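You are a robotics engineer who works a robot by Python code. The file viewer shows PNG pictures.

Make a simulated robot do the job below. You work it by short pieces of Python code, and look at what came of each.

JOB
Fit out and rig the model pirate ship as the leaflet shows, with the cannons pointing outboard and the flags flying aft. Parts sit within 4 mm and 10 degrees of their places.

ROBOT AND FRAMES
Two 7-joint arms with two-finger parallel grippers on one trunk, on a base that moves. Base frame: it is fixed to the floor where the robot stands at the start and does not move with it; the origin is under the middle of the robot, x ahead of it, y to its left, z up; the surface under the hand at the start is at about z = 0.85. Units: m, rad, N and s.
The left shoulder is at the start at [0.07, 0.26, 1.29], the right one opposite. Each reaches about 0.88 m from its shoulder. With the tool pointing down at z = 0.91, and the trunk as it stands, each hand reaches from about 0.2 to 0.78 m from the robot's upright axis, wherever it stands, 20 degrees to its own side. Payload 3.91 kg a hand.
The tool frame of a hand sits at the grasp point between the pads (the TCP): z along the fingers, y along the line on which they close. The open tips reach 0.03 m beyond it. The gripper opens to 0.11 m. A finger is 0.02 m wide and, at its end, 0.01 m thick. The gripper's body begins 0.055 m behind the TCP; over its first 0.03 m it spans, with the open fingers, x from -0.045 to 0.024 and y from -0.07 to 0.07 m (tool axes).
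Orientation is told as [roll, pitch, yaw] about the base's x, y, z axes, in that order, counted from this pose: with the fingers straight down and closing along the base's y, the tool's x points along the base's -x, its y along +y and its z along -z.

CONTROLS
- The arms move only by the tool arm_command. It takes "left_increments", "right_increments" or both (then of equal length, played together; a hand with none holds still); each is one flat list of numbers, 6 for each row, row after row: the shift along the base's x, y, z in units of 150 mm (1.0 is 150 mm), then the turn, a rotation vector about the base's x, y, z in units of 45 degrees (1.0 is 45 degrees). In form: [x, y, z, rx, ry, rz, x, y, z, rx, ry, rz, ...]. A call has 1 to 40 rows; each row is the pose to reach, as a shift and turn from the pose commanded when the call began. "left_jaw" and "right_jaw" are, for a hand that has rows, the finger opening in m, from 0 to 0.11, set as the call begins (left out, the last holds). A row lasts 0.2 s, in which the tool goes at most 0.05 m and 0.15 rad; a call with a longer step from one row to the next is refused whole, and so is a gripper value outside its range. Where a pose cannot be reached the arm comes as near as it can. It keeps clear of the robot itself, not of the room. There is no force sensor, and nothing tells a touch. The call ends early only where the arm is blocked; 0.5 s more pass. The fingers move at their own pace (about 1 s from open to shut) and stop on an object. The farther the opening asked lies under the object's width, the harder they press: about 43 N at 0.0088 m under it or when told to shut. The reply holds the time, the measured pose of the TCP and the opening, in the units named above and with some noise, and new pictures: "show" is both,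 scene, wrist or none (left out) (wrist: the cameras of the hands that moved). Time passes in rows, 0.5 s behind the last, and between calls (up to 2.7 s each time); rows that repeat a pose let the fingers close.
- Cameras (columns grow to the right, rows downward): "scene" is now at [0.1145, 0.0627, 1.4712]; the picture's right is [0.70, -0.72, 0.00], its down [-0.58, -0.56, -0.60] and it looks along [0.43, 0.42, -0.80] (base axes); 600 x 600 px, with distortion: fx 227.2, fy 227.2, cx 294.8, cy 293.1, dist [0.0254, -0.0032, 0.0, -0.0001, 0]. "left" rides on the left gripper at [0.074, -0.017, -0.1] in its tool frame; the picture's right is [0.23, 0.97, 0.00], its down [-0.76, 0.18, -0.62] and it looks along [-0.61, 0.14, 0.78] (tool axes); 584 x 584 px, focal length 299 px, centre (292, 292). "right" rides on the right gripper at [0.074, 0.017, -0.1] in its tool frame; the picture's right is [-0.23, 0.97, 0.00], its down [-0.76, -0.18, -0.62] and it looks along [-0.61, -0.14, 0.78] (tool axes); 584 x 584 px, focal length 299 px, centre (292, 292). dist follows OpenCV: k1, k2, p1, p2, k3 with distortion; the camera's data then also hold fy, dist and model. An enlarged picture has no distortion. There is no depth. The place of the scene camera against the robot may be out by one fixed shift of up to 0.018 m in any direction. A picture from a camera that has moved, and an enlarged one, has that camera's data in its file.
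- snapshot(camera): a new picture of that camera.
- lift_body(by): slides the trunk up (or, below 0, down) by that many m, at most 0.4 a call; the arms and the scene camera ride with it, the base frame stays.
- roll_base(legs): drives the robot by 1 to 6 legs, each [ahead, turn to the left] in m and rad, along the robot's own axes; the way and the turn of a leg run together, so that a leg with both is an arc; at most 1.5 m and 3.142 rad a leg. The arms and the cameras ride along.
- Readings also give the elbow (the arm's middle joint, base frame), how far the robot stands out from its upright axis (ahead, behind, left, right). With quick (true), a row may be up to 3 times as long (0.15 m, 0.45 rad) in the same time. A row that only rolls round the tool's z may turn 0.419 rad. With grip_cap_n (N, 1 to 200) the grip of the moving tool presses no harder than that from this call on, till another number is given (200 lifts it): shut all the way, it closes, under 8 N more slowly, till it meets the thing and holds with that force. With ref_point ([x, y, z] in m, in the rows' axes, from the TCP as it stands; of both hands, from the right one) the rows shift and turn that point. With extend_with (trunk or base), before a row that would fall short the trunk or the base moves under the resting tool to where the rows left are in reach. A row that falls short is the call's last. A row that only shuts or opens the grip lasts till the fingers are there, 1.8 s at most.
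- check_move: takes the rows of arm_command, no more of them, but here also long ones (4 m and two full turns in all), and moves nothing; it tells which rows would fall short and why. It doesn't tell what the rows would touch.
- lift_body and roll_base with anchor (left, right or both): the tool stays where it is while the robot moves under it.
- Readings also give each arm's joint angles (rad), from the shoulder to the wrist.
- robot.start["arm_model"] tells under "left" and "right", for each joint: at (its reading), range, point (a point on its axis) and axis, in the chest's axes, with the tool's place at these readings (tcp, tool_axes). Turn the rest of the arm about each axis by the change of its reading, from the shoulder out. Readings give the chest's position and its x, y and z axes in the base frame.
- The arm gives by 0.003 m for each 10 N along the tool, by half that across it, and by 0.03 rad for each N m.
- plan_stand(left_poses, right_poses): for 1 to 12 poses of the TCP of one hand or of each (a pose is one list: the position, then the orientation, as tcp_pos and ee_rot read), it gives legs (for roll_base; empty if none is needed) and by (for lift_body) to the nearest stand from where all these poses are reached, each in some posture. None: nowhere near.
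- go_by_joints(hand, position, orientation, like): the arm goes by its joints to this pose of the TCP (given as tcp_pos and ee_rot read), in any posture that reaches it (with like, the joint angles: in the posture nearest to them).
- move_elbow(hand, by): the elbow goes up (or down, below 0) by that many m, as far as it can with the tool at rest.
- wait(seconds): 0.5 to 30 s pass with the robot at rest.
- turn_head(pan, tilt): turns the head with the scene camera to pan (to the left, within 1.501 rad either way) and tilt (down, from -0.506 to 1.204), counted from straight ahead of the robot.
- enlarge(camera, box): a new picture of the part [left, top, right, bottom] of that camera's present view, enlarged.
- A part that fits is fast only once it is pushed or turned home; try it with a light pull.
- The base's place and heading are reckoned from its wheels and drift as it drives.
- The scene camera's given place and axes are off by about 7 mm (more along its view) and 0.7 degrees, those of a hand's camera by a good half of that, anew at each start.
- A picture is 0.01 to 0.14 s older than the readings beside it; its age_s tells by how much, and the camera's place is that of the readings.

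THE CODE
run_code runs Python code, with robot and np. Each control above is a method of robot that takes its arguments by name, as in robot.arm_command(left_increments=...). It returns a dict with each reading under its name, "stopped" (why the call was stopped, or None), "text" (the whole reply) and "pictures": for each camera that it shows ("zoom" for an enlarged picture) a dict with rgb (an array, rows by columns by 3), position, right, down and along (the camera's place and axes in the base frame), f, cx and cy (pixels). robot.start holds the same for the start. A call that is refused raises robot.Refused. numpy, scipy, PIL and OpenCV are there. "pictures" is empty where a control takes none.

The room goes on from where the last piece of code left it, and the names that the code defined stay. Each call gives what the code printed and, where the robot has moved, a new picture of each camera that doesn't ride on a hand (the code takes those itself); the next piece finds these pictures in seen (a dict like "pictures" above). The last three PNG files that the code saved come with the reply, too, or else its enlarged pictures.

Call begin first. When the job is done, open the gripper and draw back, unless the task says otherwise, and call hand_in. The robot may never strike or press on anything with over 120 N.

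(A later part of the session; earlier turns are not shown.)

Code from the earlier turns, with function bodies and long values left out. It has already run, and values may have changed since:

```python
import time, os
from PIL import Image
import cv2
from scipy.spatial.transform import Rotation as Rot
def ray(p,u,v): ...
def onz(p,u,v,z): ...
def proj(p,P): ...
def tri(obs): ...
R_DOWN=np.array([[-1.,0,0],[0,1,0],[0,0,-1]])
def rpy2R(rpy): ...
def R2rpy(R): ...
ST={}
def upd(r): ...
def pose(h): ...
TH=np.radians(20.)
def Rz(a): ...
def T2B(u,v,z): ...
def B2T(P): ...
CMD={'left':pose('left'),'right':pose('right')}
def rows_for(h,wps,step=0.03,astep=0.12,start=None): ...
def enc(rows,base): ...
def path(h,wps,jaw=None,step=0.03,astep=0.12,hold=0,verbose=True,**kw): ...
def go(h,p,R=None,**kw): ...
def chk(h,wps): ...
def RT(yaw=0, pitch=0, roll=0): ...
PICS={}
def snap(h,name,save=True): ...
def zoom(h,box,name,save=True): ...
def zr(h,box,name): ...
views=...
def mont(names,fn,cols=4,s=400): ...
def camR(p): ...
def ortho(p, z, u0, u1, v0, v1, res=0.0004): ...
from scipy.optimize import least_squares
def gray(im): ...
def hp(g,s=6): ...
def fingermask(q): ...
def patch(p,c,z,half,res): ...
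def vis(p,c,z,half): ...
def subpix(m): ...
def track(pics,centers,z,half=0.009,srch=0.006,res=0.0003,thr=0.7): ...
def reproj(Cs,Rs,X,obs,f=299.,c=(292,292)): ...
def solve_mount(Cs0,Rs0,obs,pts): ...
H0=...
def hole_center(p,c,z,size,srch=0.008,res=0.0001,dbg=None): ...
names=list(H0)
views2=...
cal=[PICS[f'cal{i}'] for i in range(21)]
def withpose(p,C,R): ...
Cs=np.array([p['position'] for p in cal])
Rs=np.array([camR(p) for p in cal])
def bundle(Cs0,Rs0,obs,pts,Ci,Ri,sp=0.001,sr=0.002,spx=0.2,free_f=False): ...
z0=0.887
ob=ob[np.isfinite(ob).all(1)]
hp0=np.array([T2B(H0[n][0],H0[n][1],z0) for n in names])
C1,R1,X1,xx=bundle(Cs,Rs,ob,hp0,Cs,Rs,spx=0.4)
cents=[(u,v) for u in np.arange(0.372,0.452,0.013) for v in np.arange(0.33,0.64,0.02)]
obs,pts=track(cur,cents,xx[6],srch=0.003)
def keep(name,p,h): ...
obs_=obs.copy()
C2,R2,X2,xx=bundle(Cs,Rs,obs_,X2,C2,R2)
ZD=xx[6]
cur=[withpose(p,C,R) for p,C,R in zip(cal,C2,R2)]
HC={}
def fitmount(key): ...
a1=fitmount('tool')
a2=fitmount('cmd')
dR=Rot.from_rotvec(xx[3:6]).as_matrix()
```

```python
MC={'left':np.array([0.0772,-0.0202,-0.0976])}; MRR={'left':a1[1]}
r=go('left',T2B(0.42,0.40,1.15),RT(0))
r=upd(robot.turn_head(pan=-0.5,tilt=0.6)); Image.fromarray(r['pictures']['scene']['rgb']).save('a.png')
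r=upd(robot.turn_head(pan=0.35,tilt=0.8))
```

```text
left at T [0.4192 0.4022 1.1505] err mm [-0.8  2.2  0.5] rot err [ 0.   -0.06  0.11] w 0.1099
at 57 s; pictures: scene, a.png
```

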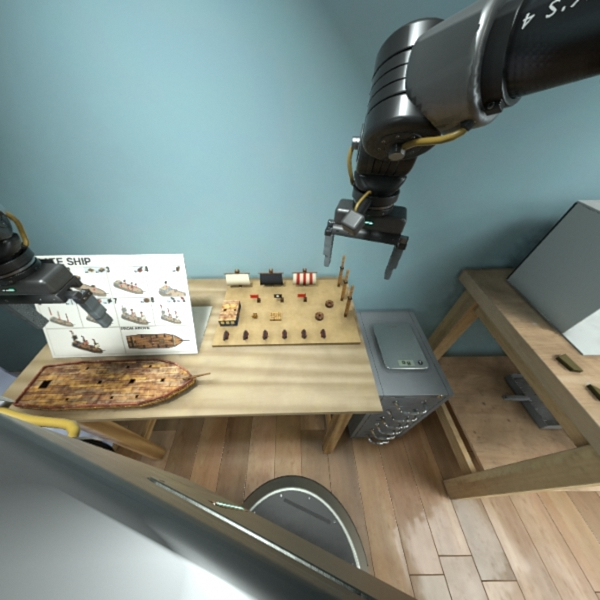

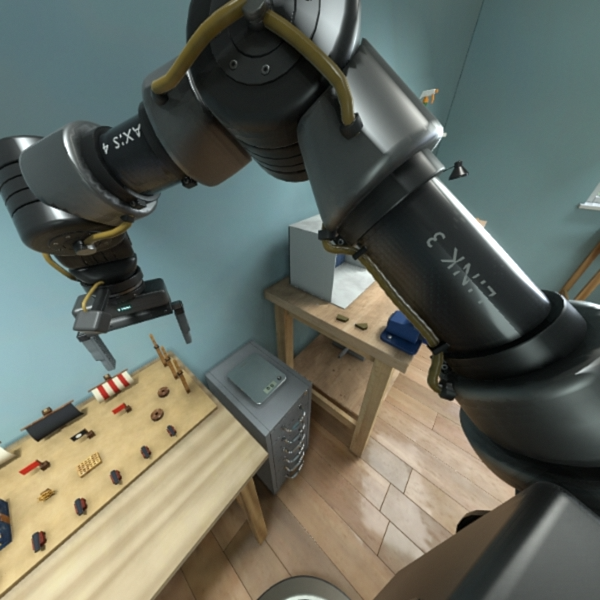

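```python
wp=[(np.array([0.40,-0.16,1.20]),rpy2R([0,0,0.0]))]
print(chk('right',wp)); r=path('right',wp)
r=upd(robot.roll_base(legs=[[0,-0.35]])); print(r['text'])
CMD['left']=pose('left');CMD['right']=pose('right')
r=upd(robot.turn_head(pan=0.7,tilt=0.8))
print(B2T(pose('left')[0]),B2T(pose('right')[0]))
```

```text
every row is in reach
right at T [ 0.3197 -0.289   1.1999] err mm [-1.4 -1.8 -0.1] rot err [-0.  0.  0.] w 0.1102
time_s: 61.8
left_tcp_pos: [0.425, 0.3964, 1.1493]
left_ee_rot: [-0.002, -0.001, -0.009]
left_gripper_width: 0.1099
left_joint angles: [0.183, 2.335, -0.49, 2.367, -0.862, 0.36, 2.585]
left_elbow: [0.241, 0.4891, 1.5415]
right_tcp_pos: [0.316, -0.2934, 1.2002]
right_ee_rot: [0.0, 0.0, -0.36]
right_gripper_width: 0.1102
right_joint angles: [2.508, 0.353, -2.196, 2.248, -0.848, 0.541, -2.897]
right_elbow: [0.154, -0.4483, 1.5732]
trunk travel left (down, up): [-0.8, 0.14]
robot x, y, heading: [-0.0029, -0.0011, -0.363]
stands out: [0.448, 0.284, 0.622, 0.444]
chest position: [0.001, -0.0012, 1.2901]
chest axes: [[0.9361, -0.3517, -0.0003], [0.3517, 0.9361, 0.0003], [0.0001, -0.0004, 1.0]]
head pan, tilt: [0.349, 0.799]
[0.535  0.2275 1.149 ] [ 0.1968 -0.3833  1.2003]
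at 63 s; pictures: scene
```

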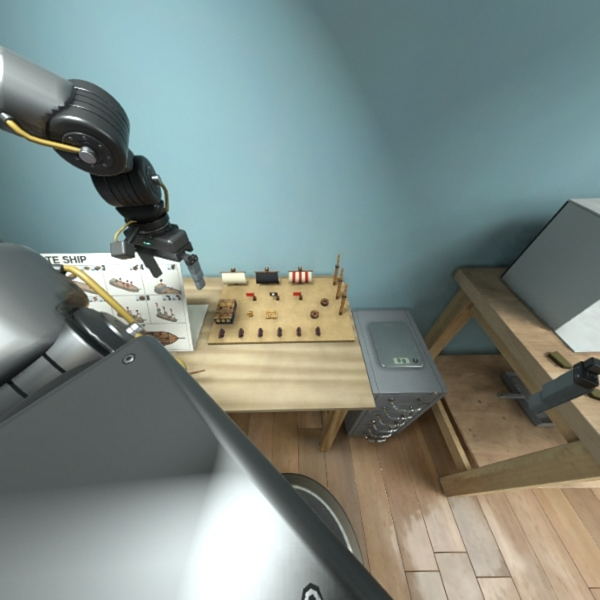

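```python
class Fr:
    def __init__(s,O,A): s.O=np.array(O,float); s.A=A
    @property
    def R(s): return Rz(s.A)
    def w(s,P): return np.array(P,float)@s.R.T+s.O
    def l(s,P): return (np.array(P,float)-s.O)@s.R
    def rot(s,yaw=0,pitch=0,roll=0): return s.R@Rot.from_euler('xyz',np.radians([roll,pitch,yaw])).as_matrix()@R_DOWN
SH0=Fr(T2B(HC['main'][0],HC['main'][1],ZD),TH+np.arctan2(HC['fore'][0]-HC['cab'][0],HC['cab'][1]-HC['fore'][1]))
SH=Fr(SH0.O,SH0.A)
HS={n:SH0.l(T2B(HC[n][0],HC[n][1],ZD)) for n in HC}
for n in HS: print(n,HS[n]*1000)
# mount: true cam from reported cam
DM={'left':(xx[:3].copy(),Rot.from_rotvec(xx[3:6]).as_matrix())}
def corr(p):
    h=p['hand']
    if h not in DM: return p
    R=camR(p); return withpose(p,p['position']+R@DM[h][0],R@DM[h][1])
tv=[(0.56,0.12,1.08,0,0,0),(0.60,0.0,1.08,0,10,0),(0.60,-0.12,1.12,-10,10,0),(0.66,-0.02,1.10,0,10,0),(0.66,0.11,1.10,0,10,0)]
for i,(u,v,z,y,pi,ro) in enumerate(tv):
    wp=[(T2B(u,v,z),RT(y,pi,ro))]
    t=chk('left',wp)
    if 'every row' not in t: print(i,t); continue
    r=path('left',wp,hold=2)
    if r.get('bad'): break
    p=snap('left',f'tr{i}',save=False); print(ST['left_joint angles'],B2T(ST['left_elbow']))
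mont([n for n in PICS if n.startswith('tr')],'m.png',3,584)
```

```text
cab [  0.0307 136.2929   0.    ]
main [0. 0. 0.]
hatch [ -0.0174 -82.1415   0.    ]
fore [   0.0307 -160.3374    0.    ]
p3 [40.105  55.1027  0.    ]
p2 [ 40.107 -52.1     0.   ]
p1 [  40.0856 -112.181     0.    ]
s3 [-40.0824  55.0987   0.    ]
s2 [-40.0637 -52.0682   0.    ]
s1 [ -40.0697 -112.2299    0.    ]
0 left hand would fall short: row 3 (row 3: joint 2, 7 at its end (1 is at the shoulder); short by 0.044 m and 0.122 rad; the last pose is in reach with the trunk moved by 0.1 m; with extend_with the robot looks for a place from which the rows are in reach)
1 left hand would fall short: row 3, 4, 5 (row 3: joint 5, 7 at its end (1 is at the shoulder); short by 0.008 m and 0.017 rad; another posture of the arm reaches the last pose; with extend_with the robot looks for a place from which the rows are in reach)
2 left hand would fall short: row 4, 5, 6, 7, 8 (row 4: joint 5, 7 at its end (1 is at the shoulder); short by 0.007 m and 0.0 rad; another posture of the arm reaches the last pose; with extend_with the robot looks for a place from which the rows are in reach)
left at T [ 0.6601 -0.0192  1.0974] err mm [ 0.1  0.8 -2.6] rot err [ 0.06  0.08 -0.13] w 0.1099
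[-0.972, 2.375, 0.726, 1.613, -1.176, 0.574, 3.014] [0.5734 0.1761 1.4342]
left at T [0.6606 0.111  1.0997] err mm [ 0.6  1.  -0.3] rot err [ 0.06  0.08 -0.13] w 0.1099
[-0.719, 2.135, 0.463, 1.74, -1.229, 0.517, 2.815] [0.5497 0.2871 1.4325]
at 68 s; pictures: scene, m.png
```

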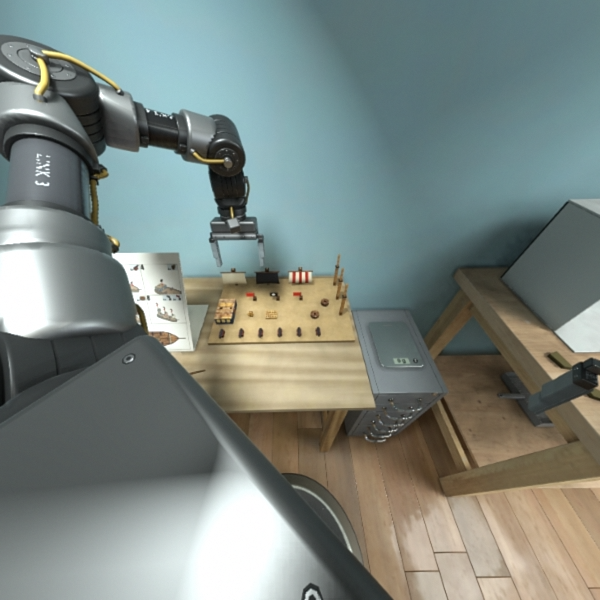

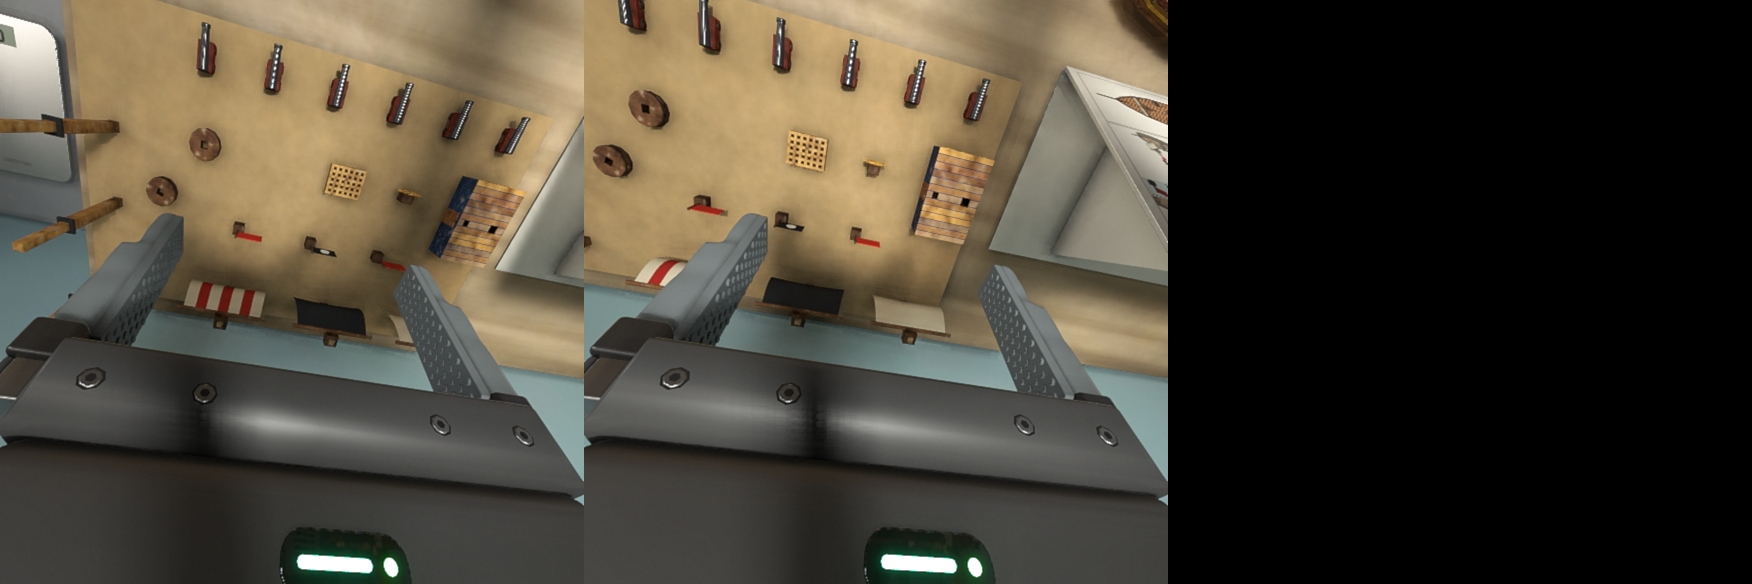

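```python
zr('left',[300,60,440,200],'a');zr('left',[180,110,320,250],'b');zr('left',[170,240,370,440],'c')
```

```text
at 68 s; pictures: a.png, b.png, c.png
```

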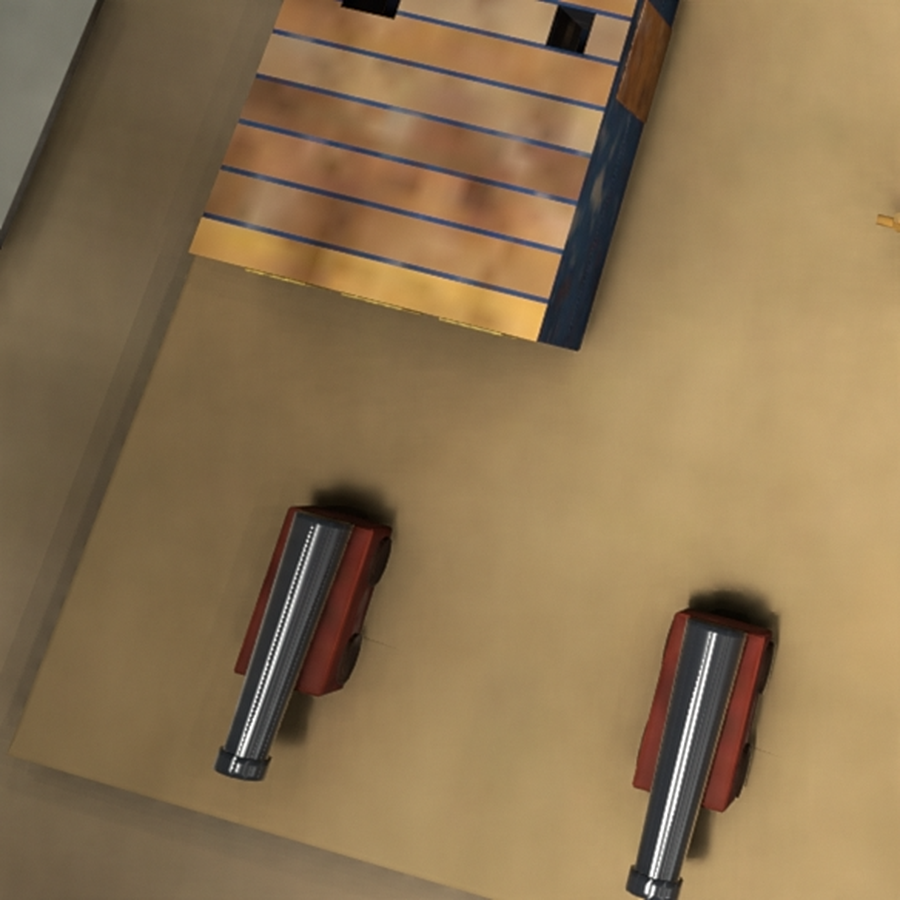

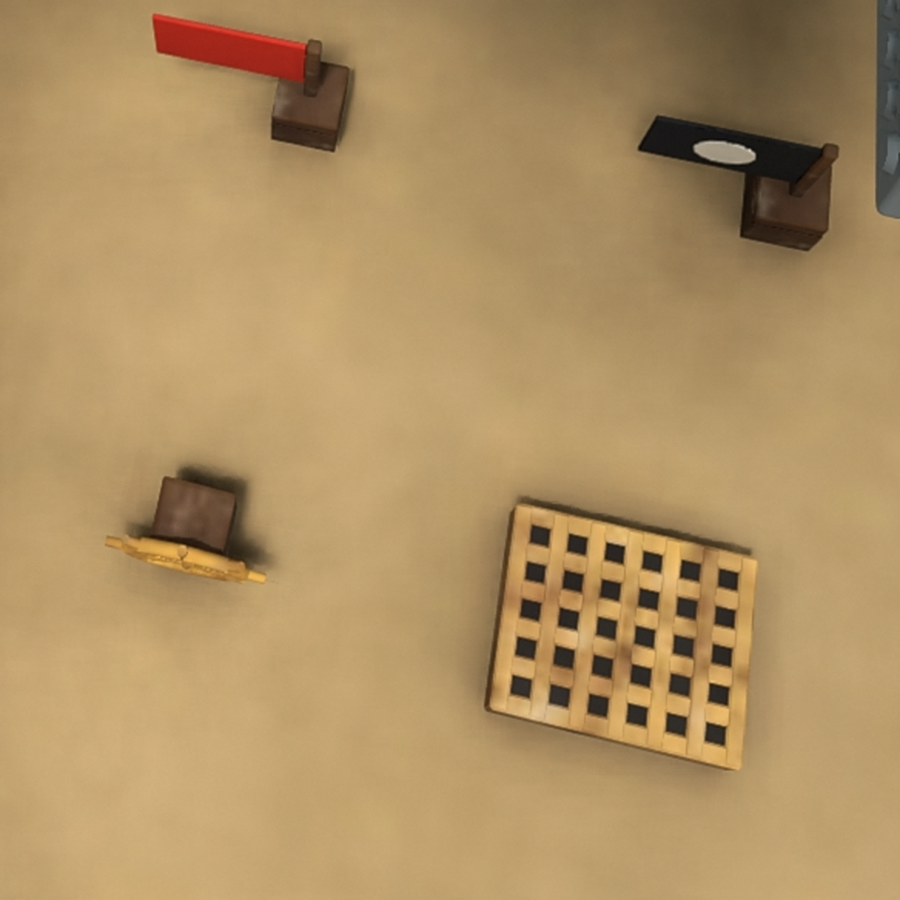

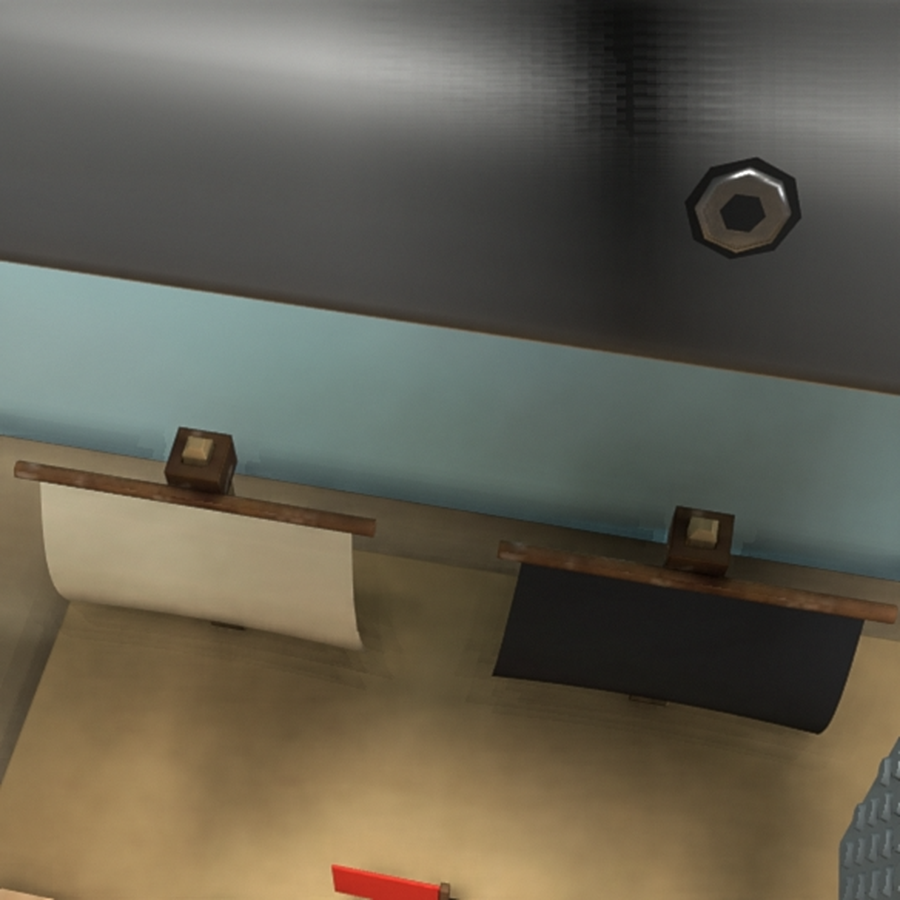

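```python
AM=robot.start['arm_model']
def fk(h,q,full=False):
    m=AM[h]; R=np.eye(3);t=np.zeros(3); pts=[];axs=[]
    for i in range(7):
        a=np.array(m['axis'][i]);a/=np.linalg.norm(a);p=np.array(m['point'][i])
        pts.append(R@p+t);axs.append(R@a)
        Ri=Rot.from_rotvec(a*(q[i]-m['at'][i])).as_matrix()
        t=t+R@(p-Ri@p); R=R@Ri
    P=R@np.array(m['tcp'])+t; Rt=R@np.array(m['tool_axes']).T
    return (P,Rt,np.array(pts),np.array(axs)) if full else (P,Rt)
def chest(): return np.array(ST['chest position']),np.array(ST['chest axes']).T
c,Rc=chest(); P,R=fk('left',ST['left_joint angles']); print(c+Rc@P,pose('left')[0]); print(Rc)
c,Rc=np.array(ST['chest position']),np.array(ST['chest axes']); print(c+Rc@P)
```

```text
[0.5839 0.3307 1.0999] [0.5828 0.3302 1.0997]
[[ 0.9362  0.3515  0.    ]
 [-0.3515  0.9362  0.0003]
 [ 0.0001 -0.0003  1.    ]]
[0.2231 0.6326 1.1001]
at 68 s; pictures: none, as the robot has not moved
```

```python
def ik(h,P,R,q0,c=None,Rc=None,iters=80,center=0.05):
    if c is None: c,Rc=chest()
    Pl=Rc.T@(P-c);Rl=Rc.T@R; q=np.array(q0,float); rg=np.array(AM[h]['range']); mid=rg.mean(1);hw=(rg[:,1]-rg[:,0])/2
    for it in range(iters):
        p,r,pts,axs=fk(h,q,True)
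        e=np.r_[Pl-p,0.3*Rot.from_matrix(Rl@r.T).as_rotvec()]
        J=np.r_[np.cross(axs,p-pts).T,0.3*axs.T]
        Ji=J.T@np.linalg.inv(J@J.T+1e-5*np.eye(6))
        mg=np.maximum(np.minimum(q-rg[:,0],rg[:,1]-q),0.02); g=-np.sign(q-mid)*np.exp(-mg/0.2)
        dq=Ji@e+(np.eye(7)-Ji@J)@g*(0.5 if it<iters-8 else 0)*(center>0)
        dq*=min(1,0.3/np.abs(dq).max()); q=q+dq
    return q,np.linalg.norm(e),np.minimum(q-rg[:,0],rg[:,1]-q)
qn=np.array(ST['left_joint angles'])
c,Rc=chest()
keyp={'cab':(0.62,0.2,0.90),'can1':(0.57,0.2,0.89),'can6':(0.57,-0.11,0.89),'nest':(0.67,-0.13,0.89),'sail3':(0.77,-0.05,0.98),'sail1':(0.77,0.18,0.98),'mast':(0.73,-0.19,1.0),'mastup':(0.73,-0.19,1.08),
's1':(0.37,0.378,0.92),'s3':(0.37,0.545,0.92),'cabS':(0.407,0.63,0.94),'fore':(0.41,0.33,1.05),'foreup':(0.41,0.33,1.15),'aftup':(0.41,0.63,1.2)}
for dz in(-0.1,0,0.06,0.13):
    print('dz',dz)
    for n,v in keyp.items():
        q,e,mg=ik('left',T2B(*v),RT(-90),np.r_[qn[:6],1.3],c+[0,0,dz],Rc,iters=40)
        print('  ',n,np.round(q,2),round(e,4),np.round(mg[:6].min(),2),mg[:6].argmin()+1)
```

```text
dz -0.1
   cab [-0.45  1.99 -0.12  2.04 -0.87  0.09  1.28] 0.0 0.48 4
   can1 [-0.38  1.96 -0.22  2.21 -0.86 -0.04  1.37] 0.0 0.3 4
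   can6 [-1.15  2.63  0.66  1.89 -0.81  0.15  1.98] 0.0 -0.07 2
   nest [-1.21  2.68  0.6   1.48 -0.79  0.39  1.72] 0.0 -0.12 2
   sail3 [-1.07  2.6   0.46  1.21 -0.9   0.67  1.37] 0.0 -0.03 2
   sail1 [-0.74  2.22  0.11  1.42 -0.89  0.56  1.05] 0.0 0.35 2
   mast [-1.1   2.93  0.35  1.08 -0.66  0.87  1.71] 0.0 -0.36 2
   mastup [-0.99  2.97  0.29  1.04 -0.7   1.04  1.67] 0.0 -0.4 2
   s1 [-1.71  0.7   1.52  2.56 -1.41 -0.06  0.82] 0.0 -0.56 1
   s3 [-1.7   0.55  1.49  1.93 -1.39  0.05  0.05] 0.0 -0.54 1
   cabS [-1.58  0.71  1.63  1.42 -1.62 -0.   -0.3 ] 0.0 -0.43 1
   fore [-1.07  1.22  2.21  2.78 -2.39  0.88  1.11] 0.0 -0.92 5
   foreup [ 0.86  2.6  -0.6   2.49 -1.33  0.76  1.  ] 0.0 -0.03 2
   aftup [ 0.61  1.94  1.31  0.35 -3.7  -0.82  1.03] 0.0 -2.23 5
dz 0
   cab [-0.94  2.    0.04  1.91 -0.61 -0.03  1.26] 0.0 0.21 1
   can1 [-0.95  1.94  0.03  2.06 -0.62 -0.19  1.3 ] 0.0 0.21 1
   can6 [-1.4   2.65  0.68  1.75 -0.75  0.02  1.91] 0.0 -0.25 1
   nest [-1.44  2.71  0.62  1.33 -0.71  0.3   1.69] 0.0 -0.29 1
   sail3 [-1.27  2.6   0.45  1.18 -0.73  0.57  1.44] 0.0 -0.11 1
   sail1 [-0.99  2.22  0.1   1.4  -0.62  0.48  1.16] 0.0 0.16 1
   mast [-1.29  2.91  0.39  1.03 -0.61  0.74  1.73] 0.0 -0.34 2
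   mastup [-1.13  2.92  0.34  1.09 -0.63  0.85  1.73] 0.0 -0.36 2
   s1 [-1.4   0.7   1.08  2.38 -1.39 -0.36  0.65] 0.0 -0.25 1
   s3 [-1.41  0.56  1.27  1.79 -1.39 -0.18 -0.08] 0.0 -0.25 1
   cabS [-1.35  0.7   1.4   1.32 -1.5  -0.16 -0.4 ] 0.0 -0.2 1
   fore [-1.12  0.96  1.66  2.72 -2.01  0.3   1.17] 0.0 -0.55 5
   foreup [-1.07  1.22  2.21  2.78 -2.39  0.88  1.11] 0.0 -0.92 5
   aftup [ 0.57  1.6   1.76  1.09 -3.96 -0.32  1.04] 0.0 -2.49 5
dz 0.06
   cab [-1.23  2.11  0.05  1.8  -0.34 -0.05  1.3 ] 0.0 -0.08 1
   can1 [-1.27  2.09  0.05  1.94 -0.32 -0.2   1.32] 0.0 -0.12 1
   can6 [-1.55  2.68  0.7   1.62 -0.71 -0.02  1.85] 0.0 -0.4 1
   nest [-1.58  2.75  0.62  1.2  -0.65  0.29  1.66] 0.0 -0.43 1
   sail3 [-1.41  2.61  0.46  1.09 -0.65  0.54  1.46] 0.0 -0.25 1
   sail1 [-1.18  2.26  0.07  1.34 -0.41  0.46  1.26] 0.0 -0.03 1
   mast [-1.42  2.92  0.38  0.95 -0.55  0.7   1.75] 0.0 -0.36 2
   mastup [-1.25  2.91  0.38  1.05 -0.62  0.76  1.73] 0.0 -0.34 2
   s1 [-1.22  0.64  0.89  2.22 -1.36 -0.5   0.48] 0.0 -0.07 1
   s3 [-1.22  0.53  1.18  1.66 -1.39 -0.32 -0.21] 0.0 -0.07 1
   cabS [-1.2   0.7   1.28  1.21 -1.43 -0.25 -0.5 ] 0.0 -0.05 1
   fore [-1.21  0.9   1.33  2.6  -1.79 -0.07  1.1 ] 0.0 -0.32 5
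   foreup [-1.11  1.04  1.89  2.76 -2.12  0.54  1.18] 0.0 -0.65 5
   aftup [-1.88  0.69  1.82  1.42 -1.65  0.22 -0.3 ] 0.0 -0.72 1
dz 0.13
   cab [-1.54  2.22  0.12  1.63 -0.14 -0.04  1.37] 0.0 -0.39 1
   can1 [-1.58  2.22  0.12  1.76 -0.11 -0.2   1.37] 0.0 -0.43 1
   can6 [-1.72  2.72  0.71  1.43 -0.64 -0.03  1.77] 0.0 -0.57 1
   nest [-1.75  2.82  0.58  0.98 -0.55  0.34  1.65] 0.0 -0.6 1
   sail3 [-1.58  2.66  0.43  0.94 -0.51  0.56  1.51] 0.0 -0.43 1
   sail1 [-1.43  2.29  0.12  1.2  -0.26  0.45  1.34] 0.0 -0.27 1
   mast [-1.58  2.97  0.3   0.8  -0.4   0.72  1.83] 0.0 -0.43 1
   mastup [-1.39  2.92  0.38  0.97 -0.56  0.71  1.74] 0.0 -0.35 2
   s1 [-1.06  0.55  0.73  2.01 -1.26 -0.62  0.22] 0.0 0.09 1
   s3 [-1.04  0.5   1.08  1.47 -1.31 -0.43 -0.41] 0.0 0.11 1
   cabS [-1.01  0.69  1.18  1.01 -1.33 -0.35 -0.69] 0.0 0.14 5
   fore [-1.32  0.93  0.99  2.42 -1.43 -0.38  0.93] 0.0 -0.17 1
   foreup [-1.13  0.92  1.49  2.67 -1.94  0.12  1.14] 0.0 -0.47 5
   aftup [-1.64  0.71  1.7   1.42 -1.66  0.04 -0.3 ] 0.0 -0.49 1
at 68 s; pictures: none, as the robot has not moved
```

```python
def rod(a,t):
    K=np.array([[0,-a[2],a[1]],[a[2],0,-a[0]],[-a[1],a[0],0]]); return np.eye(3)+np.sin(t)*K+(1-np.cos(t))*K@K
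AMn={h:dict(ax=np.array([np.array(a)/np.linalg.norm(a) for a in AM[h]['axis']]),pt=np.array(AM[h]['point']),at=np.array(AM[h]['at']),tcp=np.array(AM[h]['tcp']),ta=np.array(AM[h]['tool_axes']).T,rg=np.array(AM[h]['range'])) for h in AM}
def fk(h,q,full=False):
    m=AMn[h]; R=np.eye(3);t=np.zeros(3); pts=np.zeros((7,3));axs=np.zeros((7,3))
    for i in range(7):
        a=m['ax'][i];p=m['pt'][i]; pts[i]=R@p+t;axs[i]=R@a
        Ri=rod(a,q[i]-m['at'][i]); t=t+R@(p-Ri@p); R=R@Ri
    P=R@m['tcp']+t; Rt=R@m['ta']
    return (P,Rt,pts,axs) if full else (P,Rt)
def ikstep(h,Pl,Rl,q,n=20):
    for it in range(n):
        p,r,pts,axs=fk(h,q,True)
        e=np.r_[Pl-p,0.3*cv2.Rodrigues(Rl@r.T)[0].ravel()]
        J=np.r_[np.cross(axs,p-pts).T,0.3*axs.T]
        if np.linalg.norm(e)<2e-4: break
        dq=J.T@np.linalg.solve(J@J.T+1e-4*np.eye(6),e); q=q+dq*min(1,0.4/np.abs(dq).max())
    return q,np.linalg.norm(e),J,pts
def wrapq(h,q):
    mid=AMn[h]['rg'].mean(1); return (q-mid+np.pi)%(2*np.pi)-np.pi+mid
def manifold(h,P,R,q0,c,Rc,N=110):
    Pl=Rc.T@(P-c);Rl=Rc.T@R; q,e,J,pts=ikstep(h,Pl,Rl,np.array(q0,float),60)
    if e>1e-3: return []
    out=[];d=None; rg=AMn[h]['rg']
    for k in range(N):
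        nv=np.linalg.svd(J)[2][-1]
        if d is not None and nv@d<0: nv=-nv
        d=nv; q,e,J,pts=ikstep(h,Pl,Rl,q+0.13*nv,5)
        for alt in(0,1):
            qq=q.copy()
            if alt: qq[0]+=np.pi;qq[1]=np.pi-qq[1];qq[2]+=np.pi
            qq=wrapq(h,qq); mg=np.minimum(qq-rg[:,0],rg[:,1]-qq)
            out.append((mg[:6].min(),qq,c+Rc@pts[3]))
    return out
q=qn.copy();q[0]+=np.pi;q[1]=np.pi-q[1];q[2]+=np.pi; print(fk('left',q)[0],fk('left',qn)[0])
t0=time.time()
for dz in(-0.1,0,0.12):
    print('dz',dz)
    for n,v in keyp.items():
        M=manifold('left',T2B(*v),RT(-90),np.r_[qn[:6],1.3],c+[0,0,dz],Rc)
        s=''
        for br in(0,1):
            L=[m for m in M if (m[1][1]>np.pi/2)==(br==0)]
            if L: b=max(L,key=lambda m:m[0]); s+=f' | {b[0]:.2f} {np.round(b[1],1)} ez {b[2][2]:.2f}'
        print('  ',n,s)
print(time.time()-t0)
```

```text
[ 0.4294  0.5132 -0.1915] [ 0.4293  0.5133 -0.1915]
dz -0.1
   cab  | 0.48 [-0.4  1.9 -0.1  2.  -1.   0.1  1.3] ez 1.30 | 0.48 [1.9 0.2 2.  2.  1.  0.1 1.6] ez 1.30
   can1  | 0.31 [-0.3  1.8 -0.1  2.2 -1.1 -0.1  1.4] ez 1.27 | 0.31 [ 1.8  0.2  2.   2.2  1.1 -0.1  1.5] ez 1.27
   can6  | -0.04 [-1.2  2.6  0.7  1.9 -0.9  0.1  2. ] ez 1.30 | 0.36 [ 1.8  0.6 -2.2  1.9 -1.1  0.1  1.9] ez 1.26
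   nest  | -0.13 [-1.3  2.6  0.8  1.4 -1.   0.3  1.6] ez 1.27 | 0.36 [ 1.8  0.6 -2.2  1.4 -1.1  0.3  1.6] ez 1.25
   sail3  | -0.02 [-1.1  2.6  0.5  1.2 -0.9  0.7  1.4] ez 1.32 | 0.34 [1.9 0.1 2.2 1.2 1.1 0.6 2.6] ez 1.31
   sail1  | 0.39 [-0.8  2.2  0.2  1.4 -1.   0.5  1. ] ez 1.33 | 0.49 [2.  0.4 2.1 1.4 1.  0.5 2. ] ez 1.33
   mast  | -0.32 [-1.2  2.9  0.5  1.  -0.9  0.8  1.5] ez 1.32 | 0.24 [ 1.9 -0.1  2.3  0.9  1.2  0.7  3.1] ez 1.29
   mastup  | -0.32 [-1.4  2.9  0.4  0.2  1.6  2.  -2.6] ez 1.21 | 0.13 [ 2.   0.   2.4  0.8  1.3  0.9 -3.1] ez 1.33
   s1  | 0.01 [ 0.2  2.3 -1.8  2.5 -0.  -0.2  0.6] ez 1.42 | 0.00 [ 2.9  0.9  1.4  2.5  0.4 -0.2  0.5] ez 1.41
   s3  | 0.50 [-0.5  2.  -2.1  2.   1.   0.2  0.6] ez 1.31 | 0.43 [2.5 1.2 1.1 2.  1.  0.1 0.6] ez 1.30
   cabS  | 0.37 [ 0.3  2.2 -2.2  1.6  0.3  0.5  0.5] ez 1.38 | 0.28 [2.7 1.3 0.9 1.5 1.2 0.3 0.9] ez 1.28
   fore  | -0.08 [ 0.6  2.6 -1.1  2.6 -0.8  0.3  1. ] ez 1.46 | -0.06 [3.  0.3 1.6 2.6 0.1 0.2 0.8] ez 1.53
   foreup  | 0.02 [ 0.9  2.5 -0.6  2.5 -1.4  0.8  1. ] ez 1.40 | 0.06 [2.9 0.  1.4 2.5 0.3 0.7 0.8] ez 1.56
   aftup  | 0.12 [-0.   2.4 -2.4  1.4  1.1  1.   1. ] ez 1.47 | -0.11 [3.1 0.8 0.5 1.2 1.5 0.8 1.2] ez 1.43
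dz 0
   cab  | 0.21 [-0.9  2.  -0.   1.9 -0.6 -0.   1.3] ez 1.37 | 0.43 [ 1.6  0.3  2.1  1.9  1.  -0.1  1.8] ez 1.29
   can1  | 0.21 [-0.9  2.   0.   2.1 -0.6 -0.2  1.3] ez 1.35 | 0.42 [ 1.6  0.2  2.1  2.   1.  -0.2  1.7] ez 1.28
   can6  | -0.18 [-1.3  2.7  0.5  1.8 -0.6  0.1  2. ] ez 1.35 | 0.43 [ 1.6  0.6 -2.1  1.7 -1.  -0.1  1.8] ez 1.28
   nest  | -0.24 [-1.4  2.8  0.4  1.4 -0.5  0.4  1.8] ez 1.33 | 0.20 [ 1.6 -0.2  2.3  1.3  0.9  0.2  2.7] ez 1.29
   sail3  | -0.08 [-1.2  2.6  0.3  1.2 -0.5  0.6  1.6] ez 1.38 | 0.37 [1.7 0.1 2.2 1.1 1.1 0.4 2.7] ez 1.33
   sail1  | 0.04 [-1.1  2.1  0.5  1.3 -1.   0.4  1. ] ez 1.35 | 0.27 [ 1.9  1.2 -2.3  1.3 -1.2  0.2  0.8] ez 1.32
   mast  | -0.31 [-1.3  2.9  0.6  1.  -0.8  0.7  1.6] ez 1.35 | 0.32 [ 1.7 -0.1  2.2  0.8  1.1  0.5  3. ] ez 1.32
   mastup  | -0.31 [-1.2  2.9  0.5  1.  -0.9  0.8  1.5] ez 1.40 | 0.24 [ 1.9 -0.1  2.3  0.9  1.2  0.7  3. ] ez 1.38
   s1  | 0.15 [ 0.3  2.  -1.9  2.4  0.  -0.4  0.6] ez 1.41 | 0.15 [ 2.8  1.2  1.6  2.4  0.4 -0.4  0.6] ez 1.39
   s3  | 0.65 [-0.5  1.8 -1.9  1.9  0.8  0.   0.6] ez 1.35 | 0.57 [ 2.4  1.3  1.5  1.9  0.9 -0.   0.7] ez 1.33
   cabS  | 0.51 [-0.5  1.7 -2.   1.5  1.   0.2  0.9] ez 1.33 | 0.45 [2.5 1.4 1.2 1.5 1.  0.2 0.9] ez 1.32
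   fore  | -0.06 [-0.1  2.4 -1.4  2.6 -0.  -0.2  0.8] ez 1.55 | -0.06 [ 3.   0.7  1.7  2.6  0.1 -0.2  0.8] ez 1.55
   foreup  | -0.08 [ 0.6  2.6 -1.1  2.6 -0.8  0.3  1. ] ez 1.56 | -0.06 [3.  0.3 1.6 2.6 0.1 0.2 0.8] ez 1.63
   aftup  | 0.23 [-0.   2.3 -2.3  1.6  0.8  0.8  0.8] ez 1.54 | 0.08 [2.9 1.  0.6 1.4 1.4 0.6 1. ] ez 1.48
dz 0.12
   cab  | -0.27 [ 3.2  2.1  2.8  1.5 -1.3 -0.5  0.7] ez 1.22 | 0.67 [ 1.   1.3 -1.8  1.6 -0.8 -0.2  1. ] ez 1.33
   can1  | -0.16 [ 3.1  2.   2.7  1.7 -1.2 -0.5  0.8] ez 1.24 | 0.72 [ 1.   1.3 -1.8  1.8 -0.7 -0.3  1.1] ez 1.33
   can6  | -0.42 [-1.6  3.   0.2  1.5 -0.2  0.1  2.1] ez 1.38 | 0.09 [ 1.5 -0.3  2.5  1.5  0.6 -0.   2.6] ez 1.35
   nest  | -0.50 [-1.7  3.  -0.   1.1  0.   0.4  2.2] ez 1.35 | 0.53 [ 1.3  0.4 -2.   0.9 -0.9  0.1  1.3] ez 1.29
   sail3  | -0.35 [-1.5  2.8  0.   1.  -0.1  0.6  1.9] ez 1.41 | 0.44 [ 1.4  0.6 -2.1  0.8 -1.   0.3  1.1] ez 1.35
   sail1  | -0.23 [-1.4  2.3  0.   1.2 -0.2  0.5  1.4] ez 1.43 | 0.41 [1.4 0.4 2.1 1.1 1.1 0.1 2.3] ez 1.35
   mast  | -0.40 [-1.5  3.   0.3  0.8 -0.4  0.7  1.9] ez 1.39 | 0.32 [ 1.4  0.2 -2.2  0.4 -1.1  0.6  1.1] ez 1.33
   mastup  | -0.30 [-1.4  2.9  0.7  0.9 -0.9  0.6  1.5] ez 1.43 | 0.32 [ 1.6 -0.1  2.2  0.7  1.1  0.5  3.1] ez 1.41
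   s1  | 0.43 [-0.7  1.6 -1.   2.1  0.2 -0.5  0.6] ez 1.40 | 0.43 [ 2.4  1.5  2.1  2.1  0.2 -0.5  0.6] ez 1.40
   s3  | 0.66 [ 2.2  1.6  1.9  1.6  0.6 -0.   0.7] ez 1.38 | 0.77 [-0.4  1.6 -1.8  1.6  0.6 -0.   0.7] ez 1.38
   cabS  | 0.71 [2.3 1.6 1.8 1.2 0.7 0.2 0.9] ez 1.37 | 0.69 [-0.5  1.5 -1.8  1.2  0.8  0.2  0.9] ez 1.37
   fore  | 0.10 [-0.3  2.  -1.3  2.4  0.  -0.4  0.8] ez 1.53 | 0.10 [ 2.8  1.1  1.9  2.4  0.1 -0.4  0.8] ez 1.53
   foreup  | -0.04 [-0.1  2.3 -1.4  2.6 -0.  -0.2  0.8] ez 1.65 | -0.04 [ 3.   0.8  1.7  2.6  0.  -0.2  0.8] ez 1.65
   aftup  | 0.35 [ 0.1  2.2 -2.2  1.6  0.4  0.6  0.6] ez 1.62 | 0.21 [2.7 1.2 0.8 1.5 1.3 0.3 0.9] ez 1.52
5.512928009033203
at 68 s; pictures: none, as the robot has not moved
```

```python
for hd in(-0.75,0.0,0.45):
  for dz in(-0.1,0.0,):
    print('hd',hd,'dz',dz)
    for n,v in keyp.items():
        if hd>=0 and v[1]<0.3: continue
        M=manifold('left',T2B(*v),RT(-90),np.r_[qn[:6],1.3],c+[0,0,dz],Rz(hd))
        s=''
        for br in(0,):
            L=[m for m in M if (m[1][1]>np.pi/2)==(br==0)]
            if L: b=max(L,key=lambda m:m[0]); s+=f' | {b[0]:.2f} {np.round(b[1],1)} elbow {np.round(B2T(b[2]),2)}'
        print('  ',n,s)
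```

```text
hd -0.75 dz -0.1
   cab  | 0.40 [ 1.   2.2 -1.6  2.1 -1.   0.   1. ] elbow [0.49 0.35 1.29]
   can1  | 0.26 [ 1.3  2.2 -1.7  2.3 -1.2 -0.1  1.1] elbow [0.45 0.38 1.25]
   can6  | 0.30 [-0.8  2.   0.4  2.2 -1.  -0.1  2. ] elbow [0.63 0.08 1.29]
   nest  | 0.34 [-0.8  2.2  0.1  1.9 -0.7  0.2  1.8] elbow [0.62 0.04 1.32]
   sail3  | 0.48 [-0.5  2.1 -0.1  1.6 -1.   0.5  1.3] elbow [0.61 0.11 1.34]
   sail1  | 0.50 [ 0.4  2.1 -1.   1.5 -1.   0.5  0.9] elbow [0.55 0.25 1.34]
   mast  | 0.32 [-0.8  2.2  0.5  1.5 -1.1  0.5  1.5] elbow [0.62 0.02 1.33]
   mastup  | 0.25 [-0.7  2.3  0.4  1.4 -1.2  0.6  1.5] elbow [0.59 0.01 1.38]
   s1  | -0.00 [ 0.7  1.6  2.5  2.3  1.5 -0.   0.3] elbow [0.58 0.27 1.21]
   s3  | 0.19 [1.1 2.  2.3 1.6 1.3 0.2 0.7] elbow [0.5  0.35 1.25]
   cabS  | 0.20 [1.2 2.2 2.4 1.  1.3 0.4 1.1] elbow [0.43 0.39 1.25]
   fore  | 0.04 [-0.1  2.5 -2.5  2.4  0.6  0.3  0.4] elbow [0.48 0.17 1.48]
   foreup  | -0.08 [-0.3  2.6 -2.6  2.3  0.7  0.7  0.5] elbow [0.46 0.1  1.51]
   aftup  | 0.06 [ 0.8  2.5 -2.4  0.6 -1.3  1.4 -0.9] elbow [0.38 0.37 1.38]
hd -0.75 dz 0.0
   cab  | 0.55 [ 1.1  2.  -2.   2.  -0.8 -0.1  1. ] elbow [0.52 0.33 1.34]
   can1  | 0.42 [ 1.4  2.1 -2.1  2.1 -0.9 -0.2  1. ] elbow [0.49 0.36 1.31]
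   can6  | 0.02 [-1.1  2.4 -0.   2.1 -0.3 -0.2  2. ] elbow [ 0.62 -0.06  1.38]
   nest  | 0.01 [-1.1  2.3 -0.   1.7 -0.3  0.1  1.9] elbow [ 0.62 -0.05  1.37]
   sail3  | 0.39 [-0.8  2.  -0.   1.5 -0.7  0.4  1.4] elbow [0.63 0.08 1.39]
   sail1  | 0.67 [ 0.4  1.9 -1.2  1.5 -0.8  0.4  0.9] elbow [0.58 0.25 1.38]
   mast  | 0.19 [-1.   2.4  0.1  1.5 -0.6  0.5  1.8] elbow [ 0.61 -0.04  1.42]
   mastup  | 0.32 [-0.8  2.2  0.4  1.5 -1.   0.5  1.6] elbow [0.61 0.01 1.44]
   s1  | 0.31 [ 1.4  1.7  2.3  2.1  1.1 -0.2  0.5] elbow [0.56 0.29 1.29]
   s3  | 0.36 [1.4 2.  2.2 1.5 1.1 0.1 0.8] elbow [0.48 0.37 1.3 ]
   cabS  | 0.35 [1.5 2.2 2.2 0.9 1.1 0.4 1.1] elbow [0.42 0.4  1.29]
   fore  | 0.11 [ 0.3  2.4 -2.4  2.4  0.3  0.   0.5] elbow [0.45 0.27 1.54]
   foreup  | 0.04 [-0.1  2.5 -2.5  2.4  0.6  0.3  0.4] elbow [0.48 0.17 1.58]
   aftup  | -0.31 [ 1.3  2.6 -2.3  0.4  1.8  2.3  2.1] elbow [0.3  0.43 1.35]
hd 0.0 dz -0.1
   s1  | -0.01 [-0.6  2.5 -0.8  2.5  0.  -0.2  0.9] elbow [0.4  0.4  1.42]
   s3  | 0.42 [ 0.8  2.1 -1.3  2.1 -1.   0.1  0.4] elbow [0.17 0.58 1.3 ]
   cabS  | 0.50 [ 0.6  2.1 -1.2  1.7 -1.   0.3  0.2] elbow [0.2  0.57 1.32]
   fore  | -0.00 [-0.1  2.6 -0.4  2.5 -0.5  0.3  1.3] elbow [0.27 0.41 1.5 ]
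   foreup  | 0.10 [ 0.2  2.5 -0.1  2.4 -1.   0.7  1.3] elbow [0.2  0.46 1.48]
   aftup  | 0.14 [ 0.3  2.4 -0.8  1.5 -1.3  0.8 -0.1] elbow [0.2  0.49 1.46]
hd 0.0 dz 0.0
   s1  | 0.14 [-0.9  2.3 -0.5  2.4  0.  -0.4  0.9] elbow [0.45 0.43 1.41]
   s3  | 0.55 [ 1.1  1.9 -1.8  2.  -0.9 -0.1  0.4] elbow [0.2  0.6  1.34]
   cabS  | 0.68 [ 0.7  1.9 -1.5  1.6 -0.8  0.2  0.2] elbow [0.23 0.59 1.36]
   fore  | 0.00 [-0.5  2.5 -0.5  2.5 -0.3 -0.1  1.2] elbow [0.39 0.39 1.54]
   foreup  | -0.00 [-0.1  2.6 -0.4  2.5 -0.5  0.3  1.3] elbow [0.27 0.41 1.6 ]
   aftup  | 0.27 [ 0.4  2.3 -0.9  1.7 -1.2  0.6  0.1] elbow [0.18 0.53 1.51]
hd 0.45 dz -0.1
   s1  | 0.16 [-1.   2.4  0.6  2.3 -0.9  0.   1.2] elbow [0.27 0.54 1.33]
   s3  | 0.39 [-0.8  2.2  0.2  1.9 -0.8  0.2  0.6] elbow [0.19 0.59 1.33]
   cabS  | 0.34 [-0.8  2.2  0.2  1.6 -0.9  0.4  0.4] elbow [0.2  0.59 1.33]
   fore  | 0.15 [-0.9  2.4  1.1  2.2 -1.3  0.4  1.3] elbow [0.27 0.52 1.36]
   foreup  | 0.10 [-0.7  2.5  1.1  2.1 -1.3  0.6  1.2] elbow [0.23 0.5  1.43]
   aftup  | 0.08 [-0.5  2.5  0.1  1.3 -1.3  0.9  0. ] elbow [0.18 0.51 1.45]
hd 0.45 dz 0.0
   s1  | -0.03 [-1.2  2.6  0.3  2.1 -0.5 -0.2  1.2] elbow [0.34 0.49 1.39]
   s3  | 0.10 [-1.   2.4  0.   1.8 -0.4  0.1  0.7] elbow [0.27 0.55 1.4 ]
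   cabS  | -0.01 [-1.2  2.1  0.5  1.5 -0.8  0.3  0.3] elbow [0.22 0.6  1.35]
   fore  | 0.09 [-1.   2.5  0.9  2.2 -1.   0.1  1.3] elbow [0.3  0.51 1.43]
   foreup  | 0.15 [-0.9  2.4  1.1  2.2 -1.3  0.4  1.3] elbow [0.27 0.52 1.46]
   aftup  | 0.25 [-0.5  2.3  0.2  1.5 -1.2  0.6  0.2] elbow [0.17 0.56 1.5 ]
at 68 s; pictures: none, as the robot has not moved
```

```python
def sync():
    CMD['left']=pose('left');CMD['right']=pose('right')
def turn_to(hd):
    d=hd-ST['robot x, y, heading'][2]
    r=upd(robot.roll_base(legs=[[0,float(d)]])); sync()
    print('base',ST['robot x, y, heading'],r['stopped'],'left T',B2T(pose('left')[0])); return r
def trunk_to(z):
    d=z-ST['chest position'][2]
    if abs(d)>0.01: r=upd(robot.lift_body(by=float(d))); sync(); print('chest',ST['chest position'],r['stopped'])
r=go('left',T2B(0.55,0.25,1.20),RT(-20)); print(ST['left_joint angles'])
turn_to(-0.72); trunk_to(1.24)
r=upd(robot.turn_head(pan=1.0,tilt=0.7))
print(ST['left_joint angles'],B2T(ST['left_elbow']),ST['left_ee_rot'])
```

```text
left at T [0.5509 0.2512 1.201 ] err mm [0.9 1.2 1. ] rot err [-0.01 -0.18 -0.06] w 0.1099
[0.368, 2.271, -0.393, 2.248, -1.178, 0.529, 2.445]
base [0.0038, 0.0029, -0.713] None left T [0.6022 0.0432 1.2012]
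chest [-0.0005, 0.0002, 1.2406] None
[0.368, 2.271, -0.393, 2.25, -1.176, 0.527, 2.447] [0.4936 0.2617 1.4683] [0.003, -0.003, -0.355]
at 75 s; pictures: scene
```

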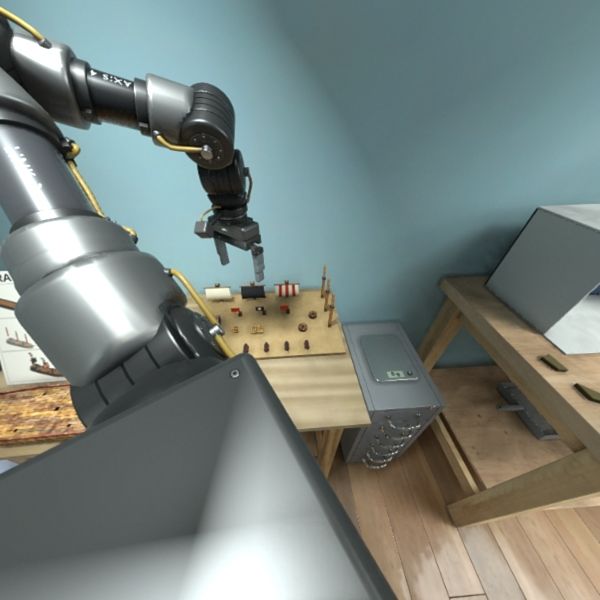

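```python
def tiles(h,name,boxes=None):
    p=snap(h,name,save=False); 
    boxes=boxes or [[0,0,195,195],[195,0,390,195],[389,0,584,195],[0,180,195,375],[195,180,390,375],[389,180,584,375]]
    S=3; big=cv2.resize(p['rgb'],None,fx=S,fy=S,interpolation=cv2.INTER_CUBIC)
    big=big.copy()
    q=dict(p); q['f']=p['f']*S; q['cx']=(p['cx']+0.5)*S-0.5; q['cy']=(p['cy']+0.5)*S-0.5
    for b in boxes:
        z=zoom(h,b,'_z',save=False); s=z['f']/q['f']
        M=np.array([[s,0,z['cx']-s*q['cx']],[0,s,z['cy']-s*q['cy']]])
        w=cv2.warpAffine(z['rgb'],M,big.shape[1::-1],flags=cv2.INTER_CUBIC|cv2.WARP_INVERSE_MAP)
        m=cv2.warpAffine(np.ones(z['rgb'].shape[:2],np.uint8),M,big.shape[1::-1],flags=cv2.INTER_NEAREST|cv2.WARP_INVERSE_MAP)>0
        big[m]=w[m]
    q['rgb']=big; PICS[name+'B']=q; return q
tv=[(0.64,-0.03,1.13,-25,10,0),(0.66,-0.08,1.12,-80,10,0),(0.65,0.08,1.05,-90,0,0),(0.63,0.12,1.05,-20,10,0),(0.54,0.10,1.00,-15,-20,0),(0.52,-0.06,1.02,-30,-20,0)]
t0=time.time()
for i,(u,v,z,y,pi,ro) in enumerate(tv):
    wp=[(T2B(u,v,z),RT(y,pi,ro))]
    t=chk('left',wp)
    if 'every row' not in t: print(i,t); continue
    r=path('left',wp,hold=2)
    if r.get('bad'): break
    p=tiles('left',f'tv{i}'); print(ST['left_joint angles'],B2T(ST['left_elbow']))
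print(time.time()-t0)
mont([n for n in PICS if n.startswith('tv') and n[-1]=='B'],'m.png',3,584)
```

```text
left at T [ 0.6422 -0.0294  1.1279] err mm [ 2.2  0.6 -2.1] rot err [-0.22  0.2  -0.28] w 0.1099
[-0.145, 2.236, -0.094, 1.941, -1.152, 0.674, 2.667] [0.5522 0.1534 1.4653]
left at T [ 0.6597 -0.0791  1.118 ] err mm [-0.3  0.9 -2. ] rot err [0.2  0.03 0.07] w 0.1099
[-0.401, 2.353, 0.073, 1.871, -1.122, 0.599, 1.812] [0.5588 0.0789 1.4733]
left at T [0.6501 0.0817 1.0474] err mm [ 0.1  1.7 -2.6] rot err [0.17 0.29 0.1 ] w 0.1099
[0.375, 2.11, -0.726, 2.117, -1.066, 0.283, 1.391] [0.5308 0.2658 1.4141]
left at T [0.6325 0.1202 1.0499] err mm [ 2.5  0.2 -0.1] rot err [-0.18  0.16  0.15] w 0.1099
[0.428, 2.11, -0.801, 2.053, -1.182, 0.433, 2.482] [0.5315 0.2773 1.4098]
4 left hand would fall short: row 3, 4 (row 3: joint 4 at its end (1 is at the shoulder); short by 0.008 m and 0.035 rad; the last pose is in reach with the trunk moved by 0.15 m; with extend_with the robot looks for a place from which the rows are in reach)
5 left hand would fall short: row 4, 5 (row 4: joint 4 at its end (1 is at the shoulder); short by 0.041 m and 0.105 rad; the last pose is in reach with the trunk moved by 0.15 m; with extend_with the robot looks for a place from which the rows are in reach)
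31.907453060150146
at 84 s; pictures: scene, m.png
```

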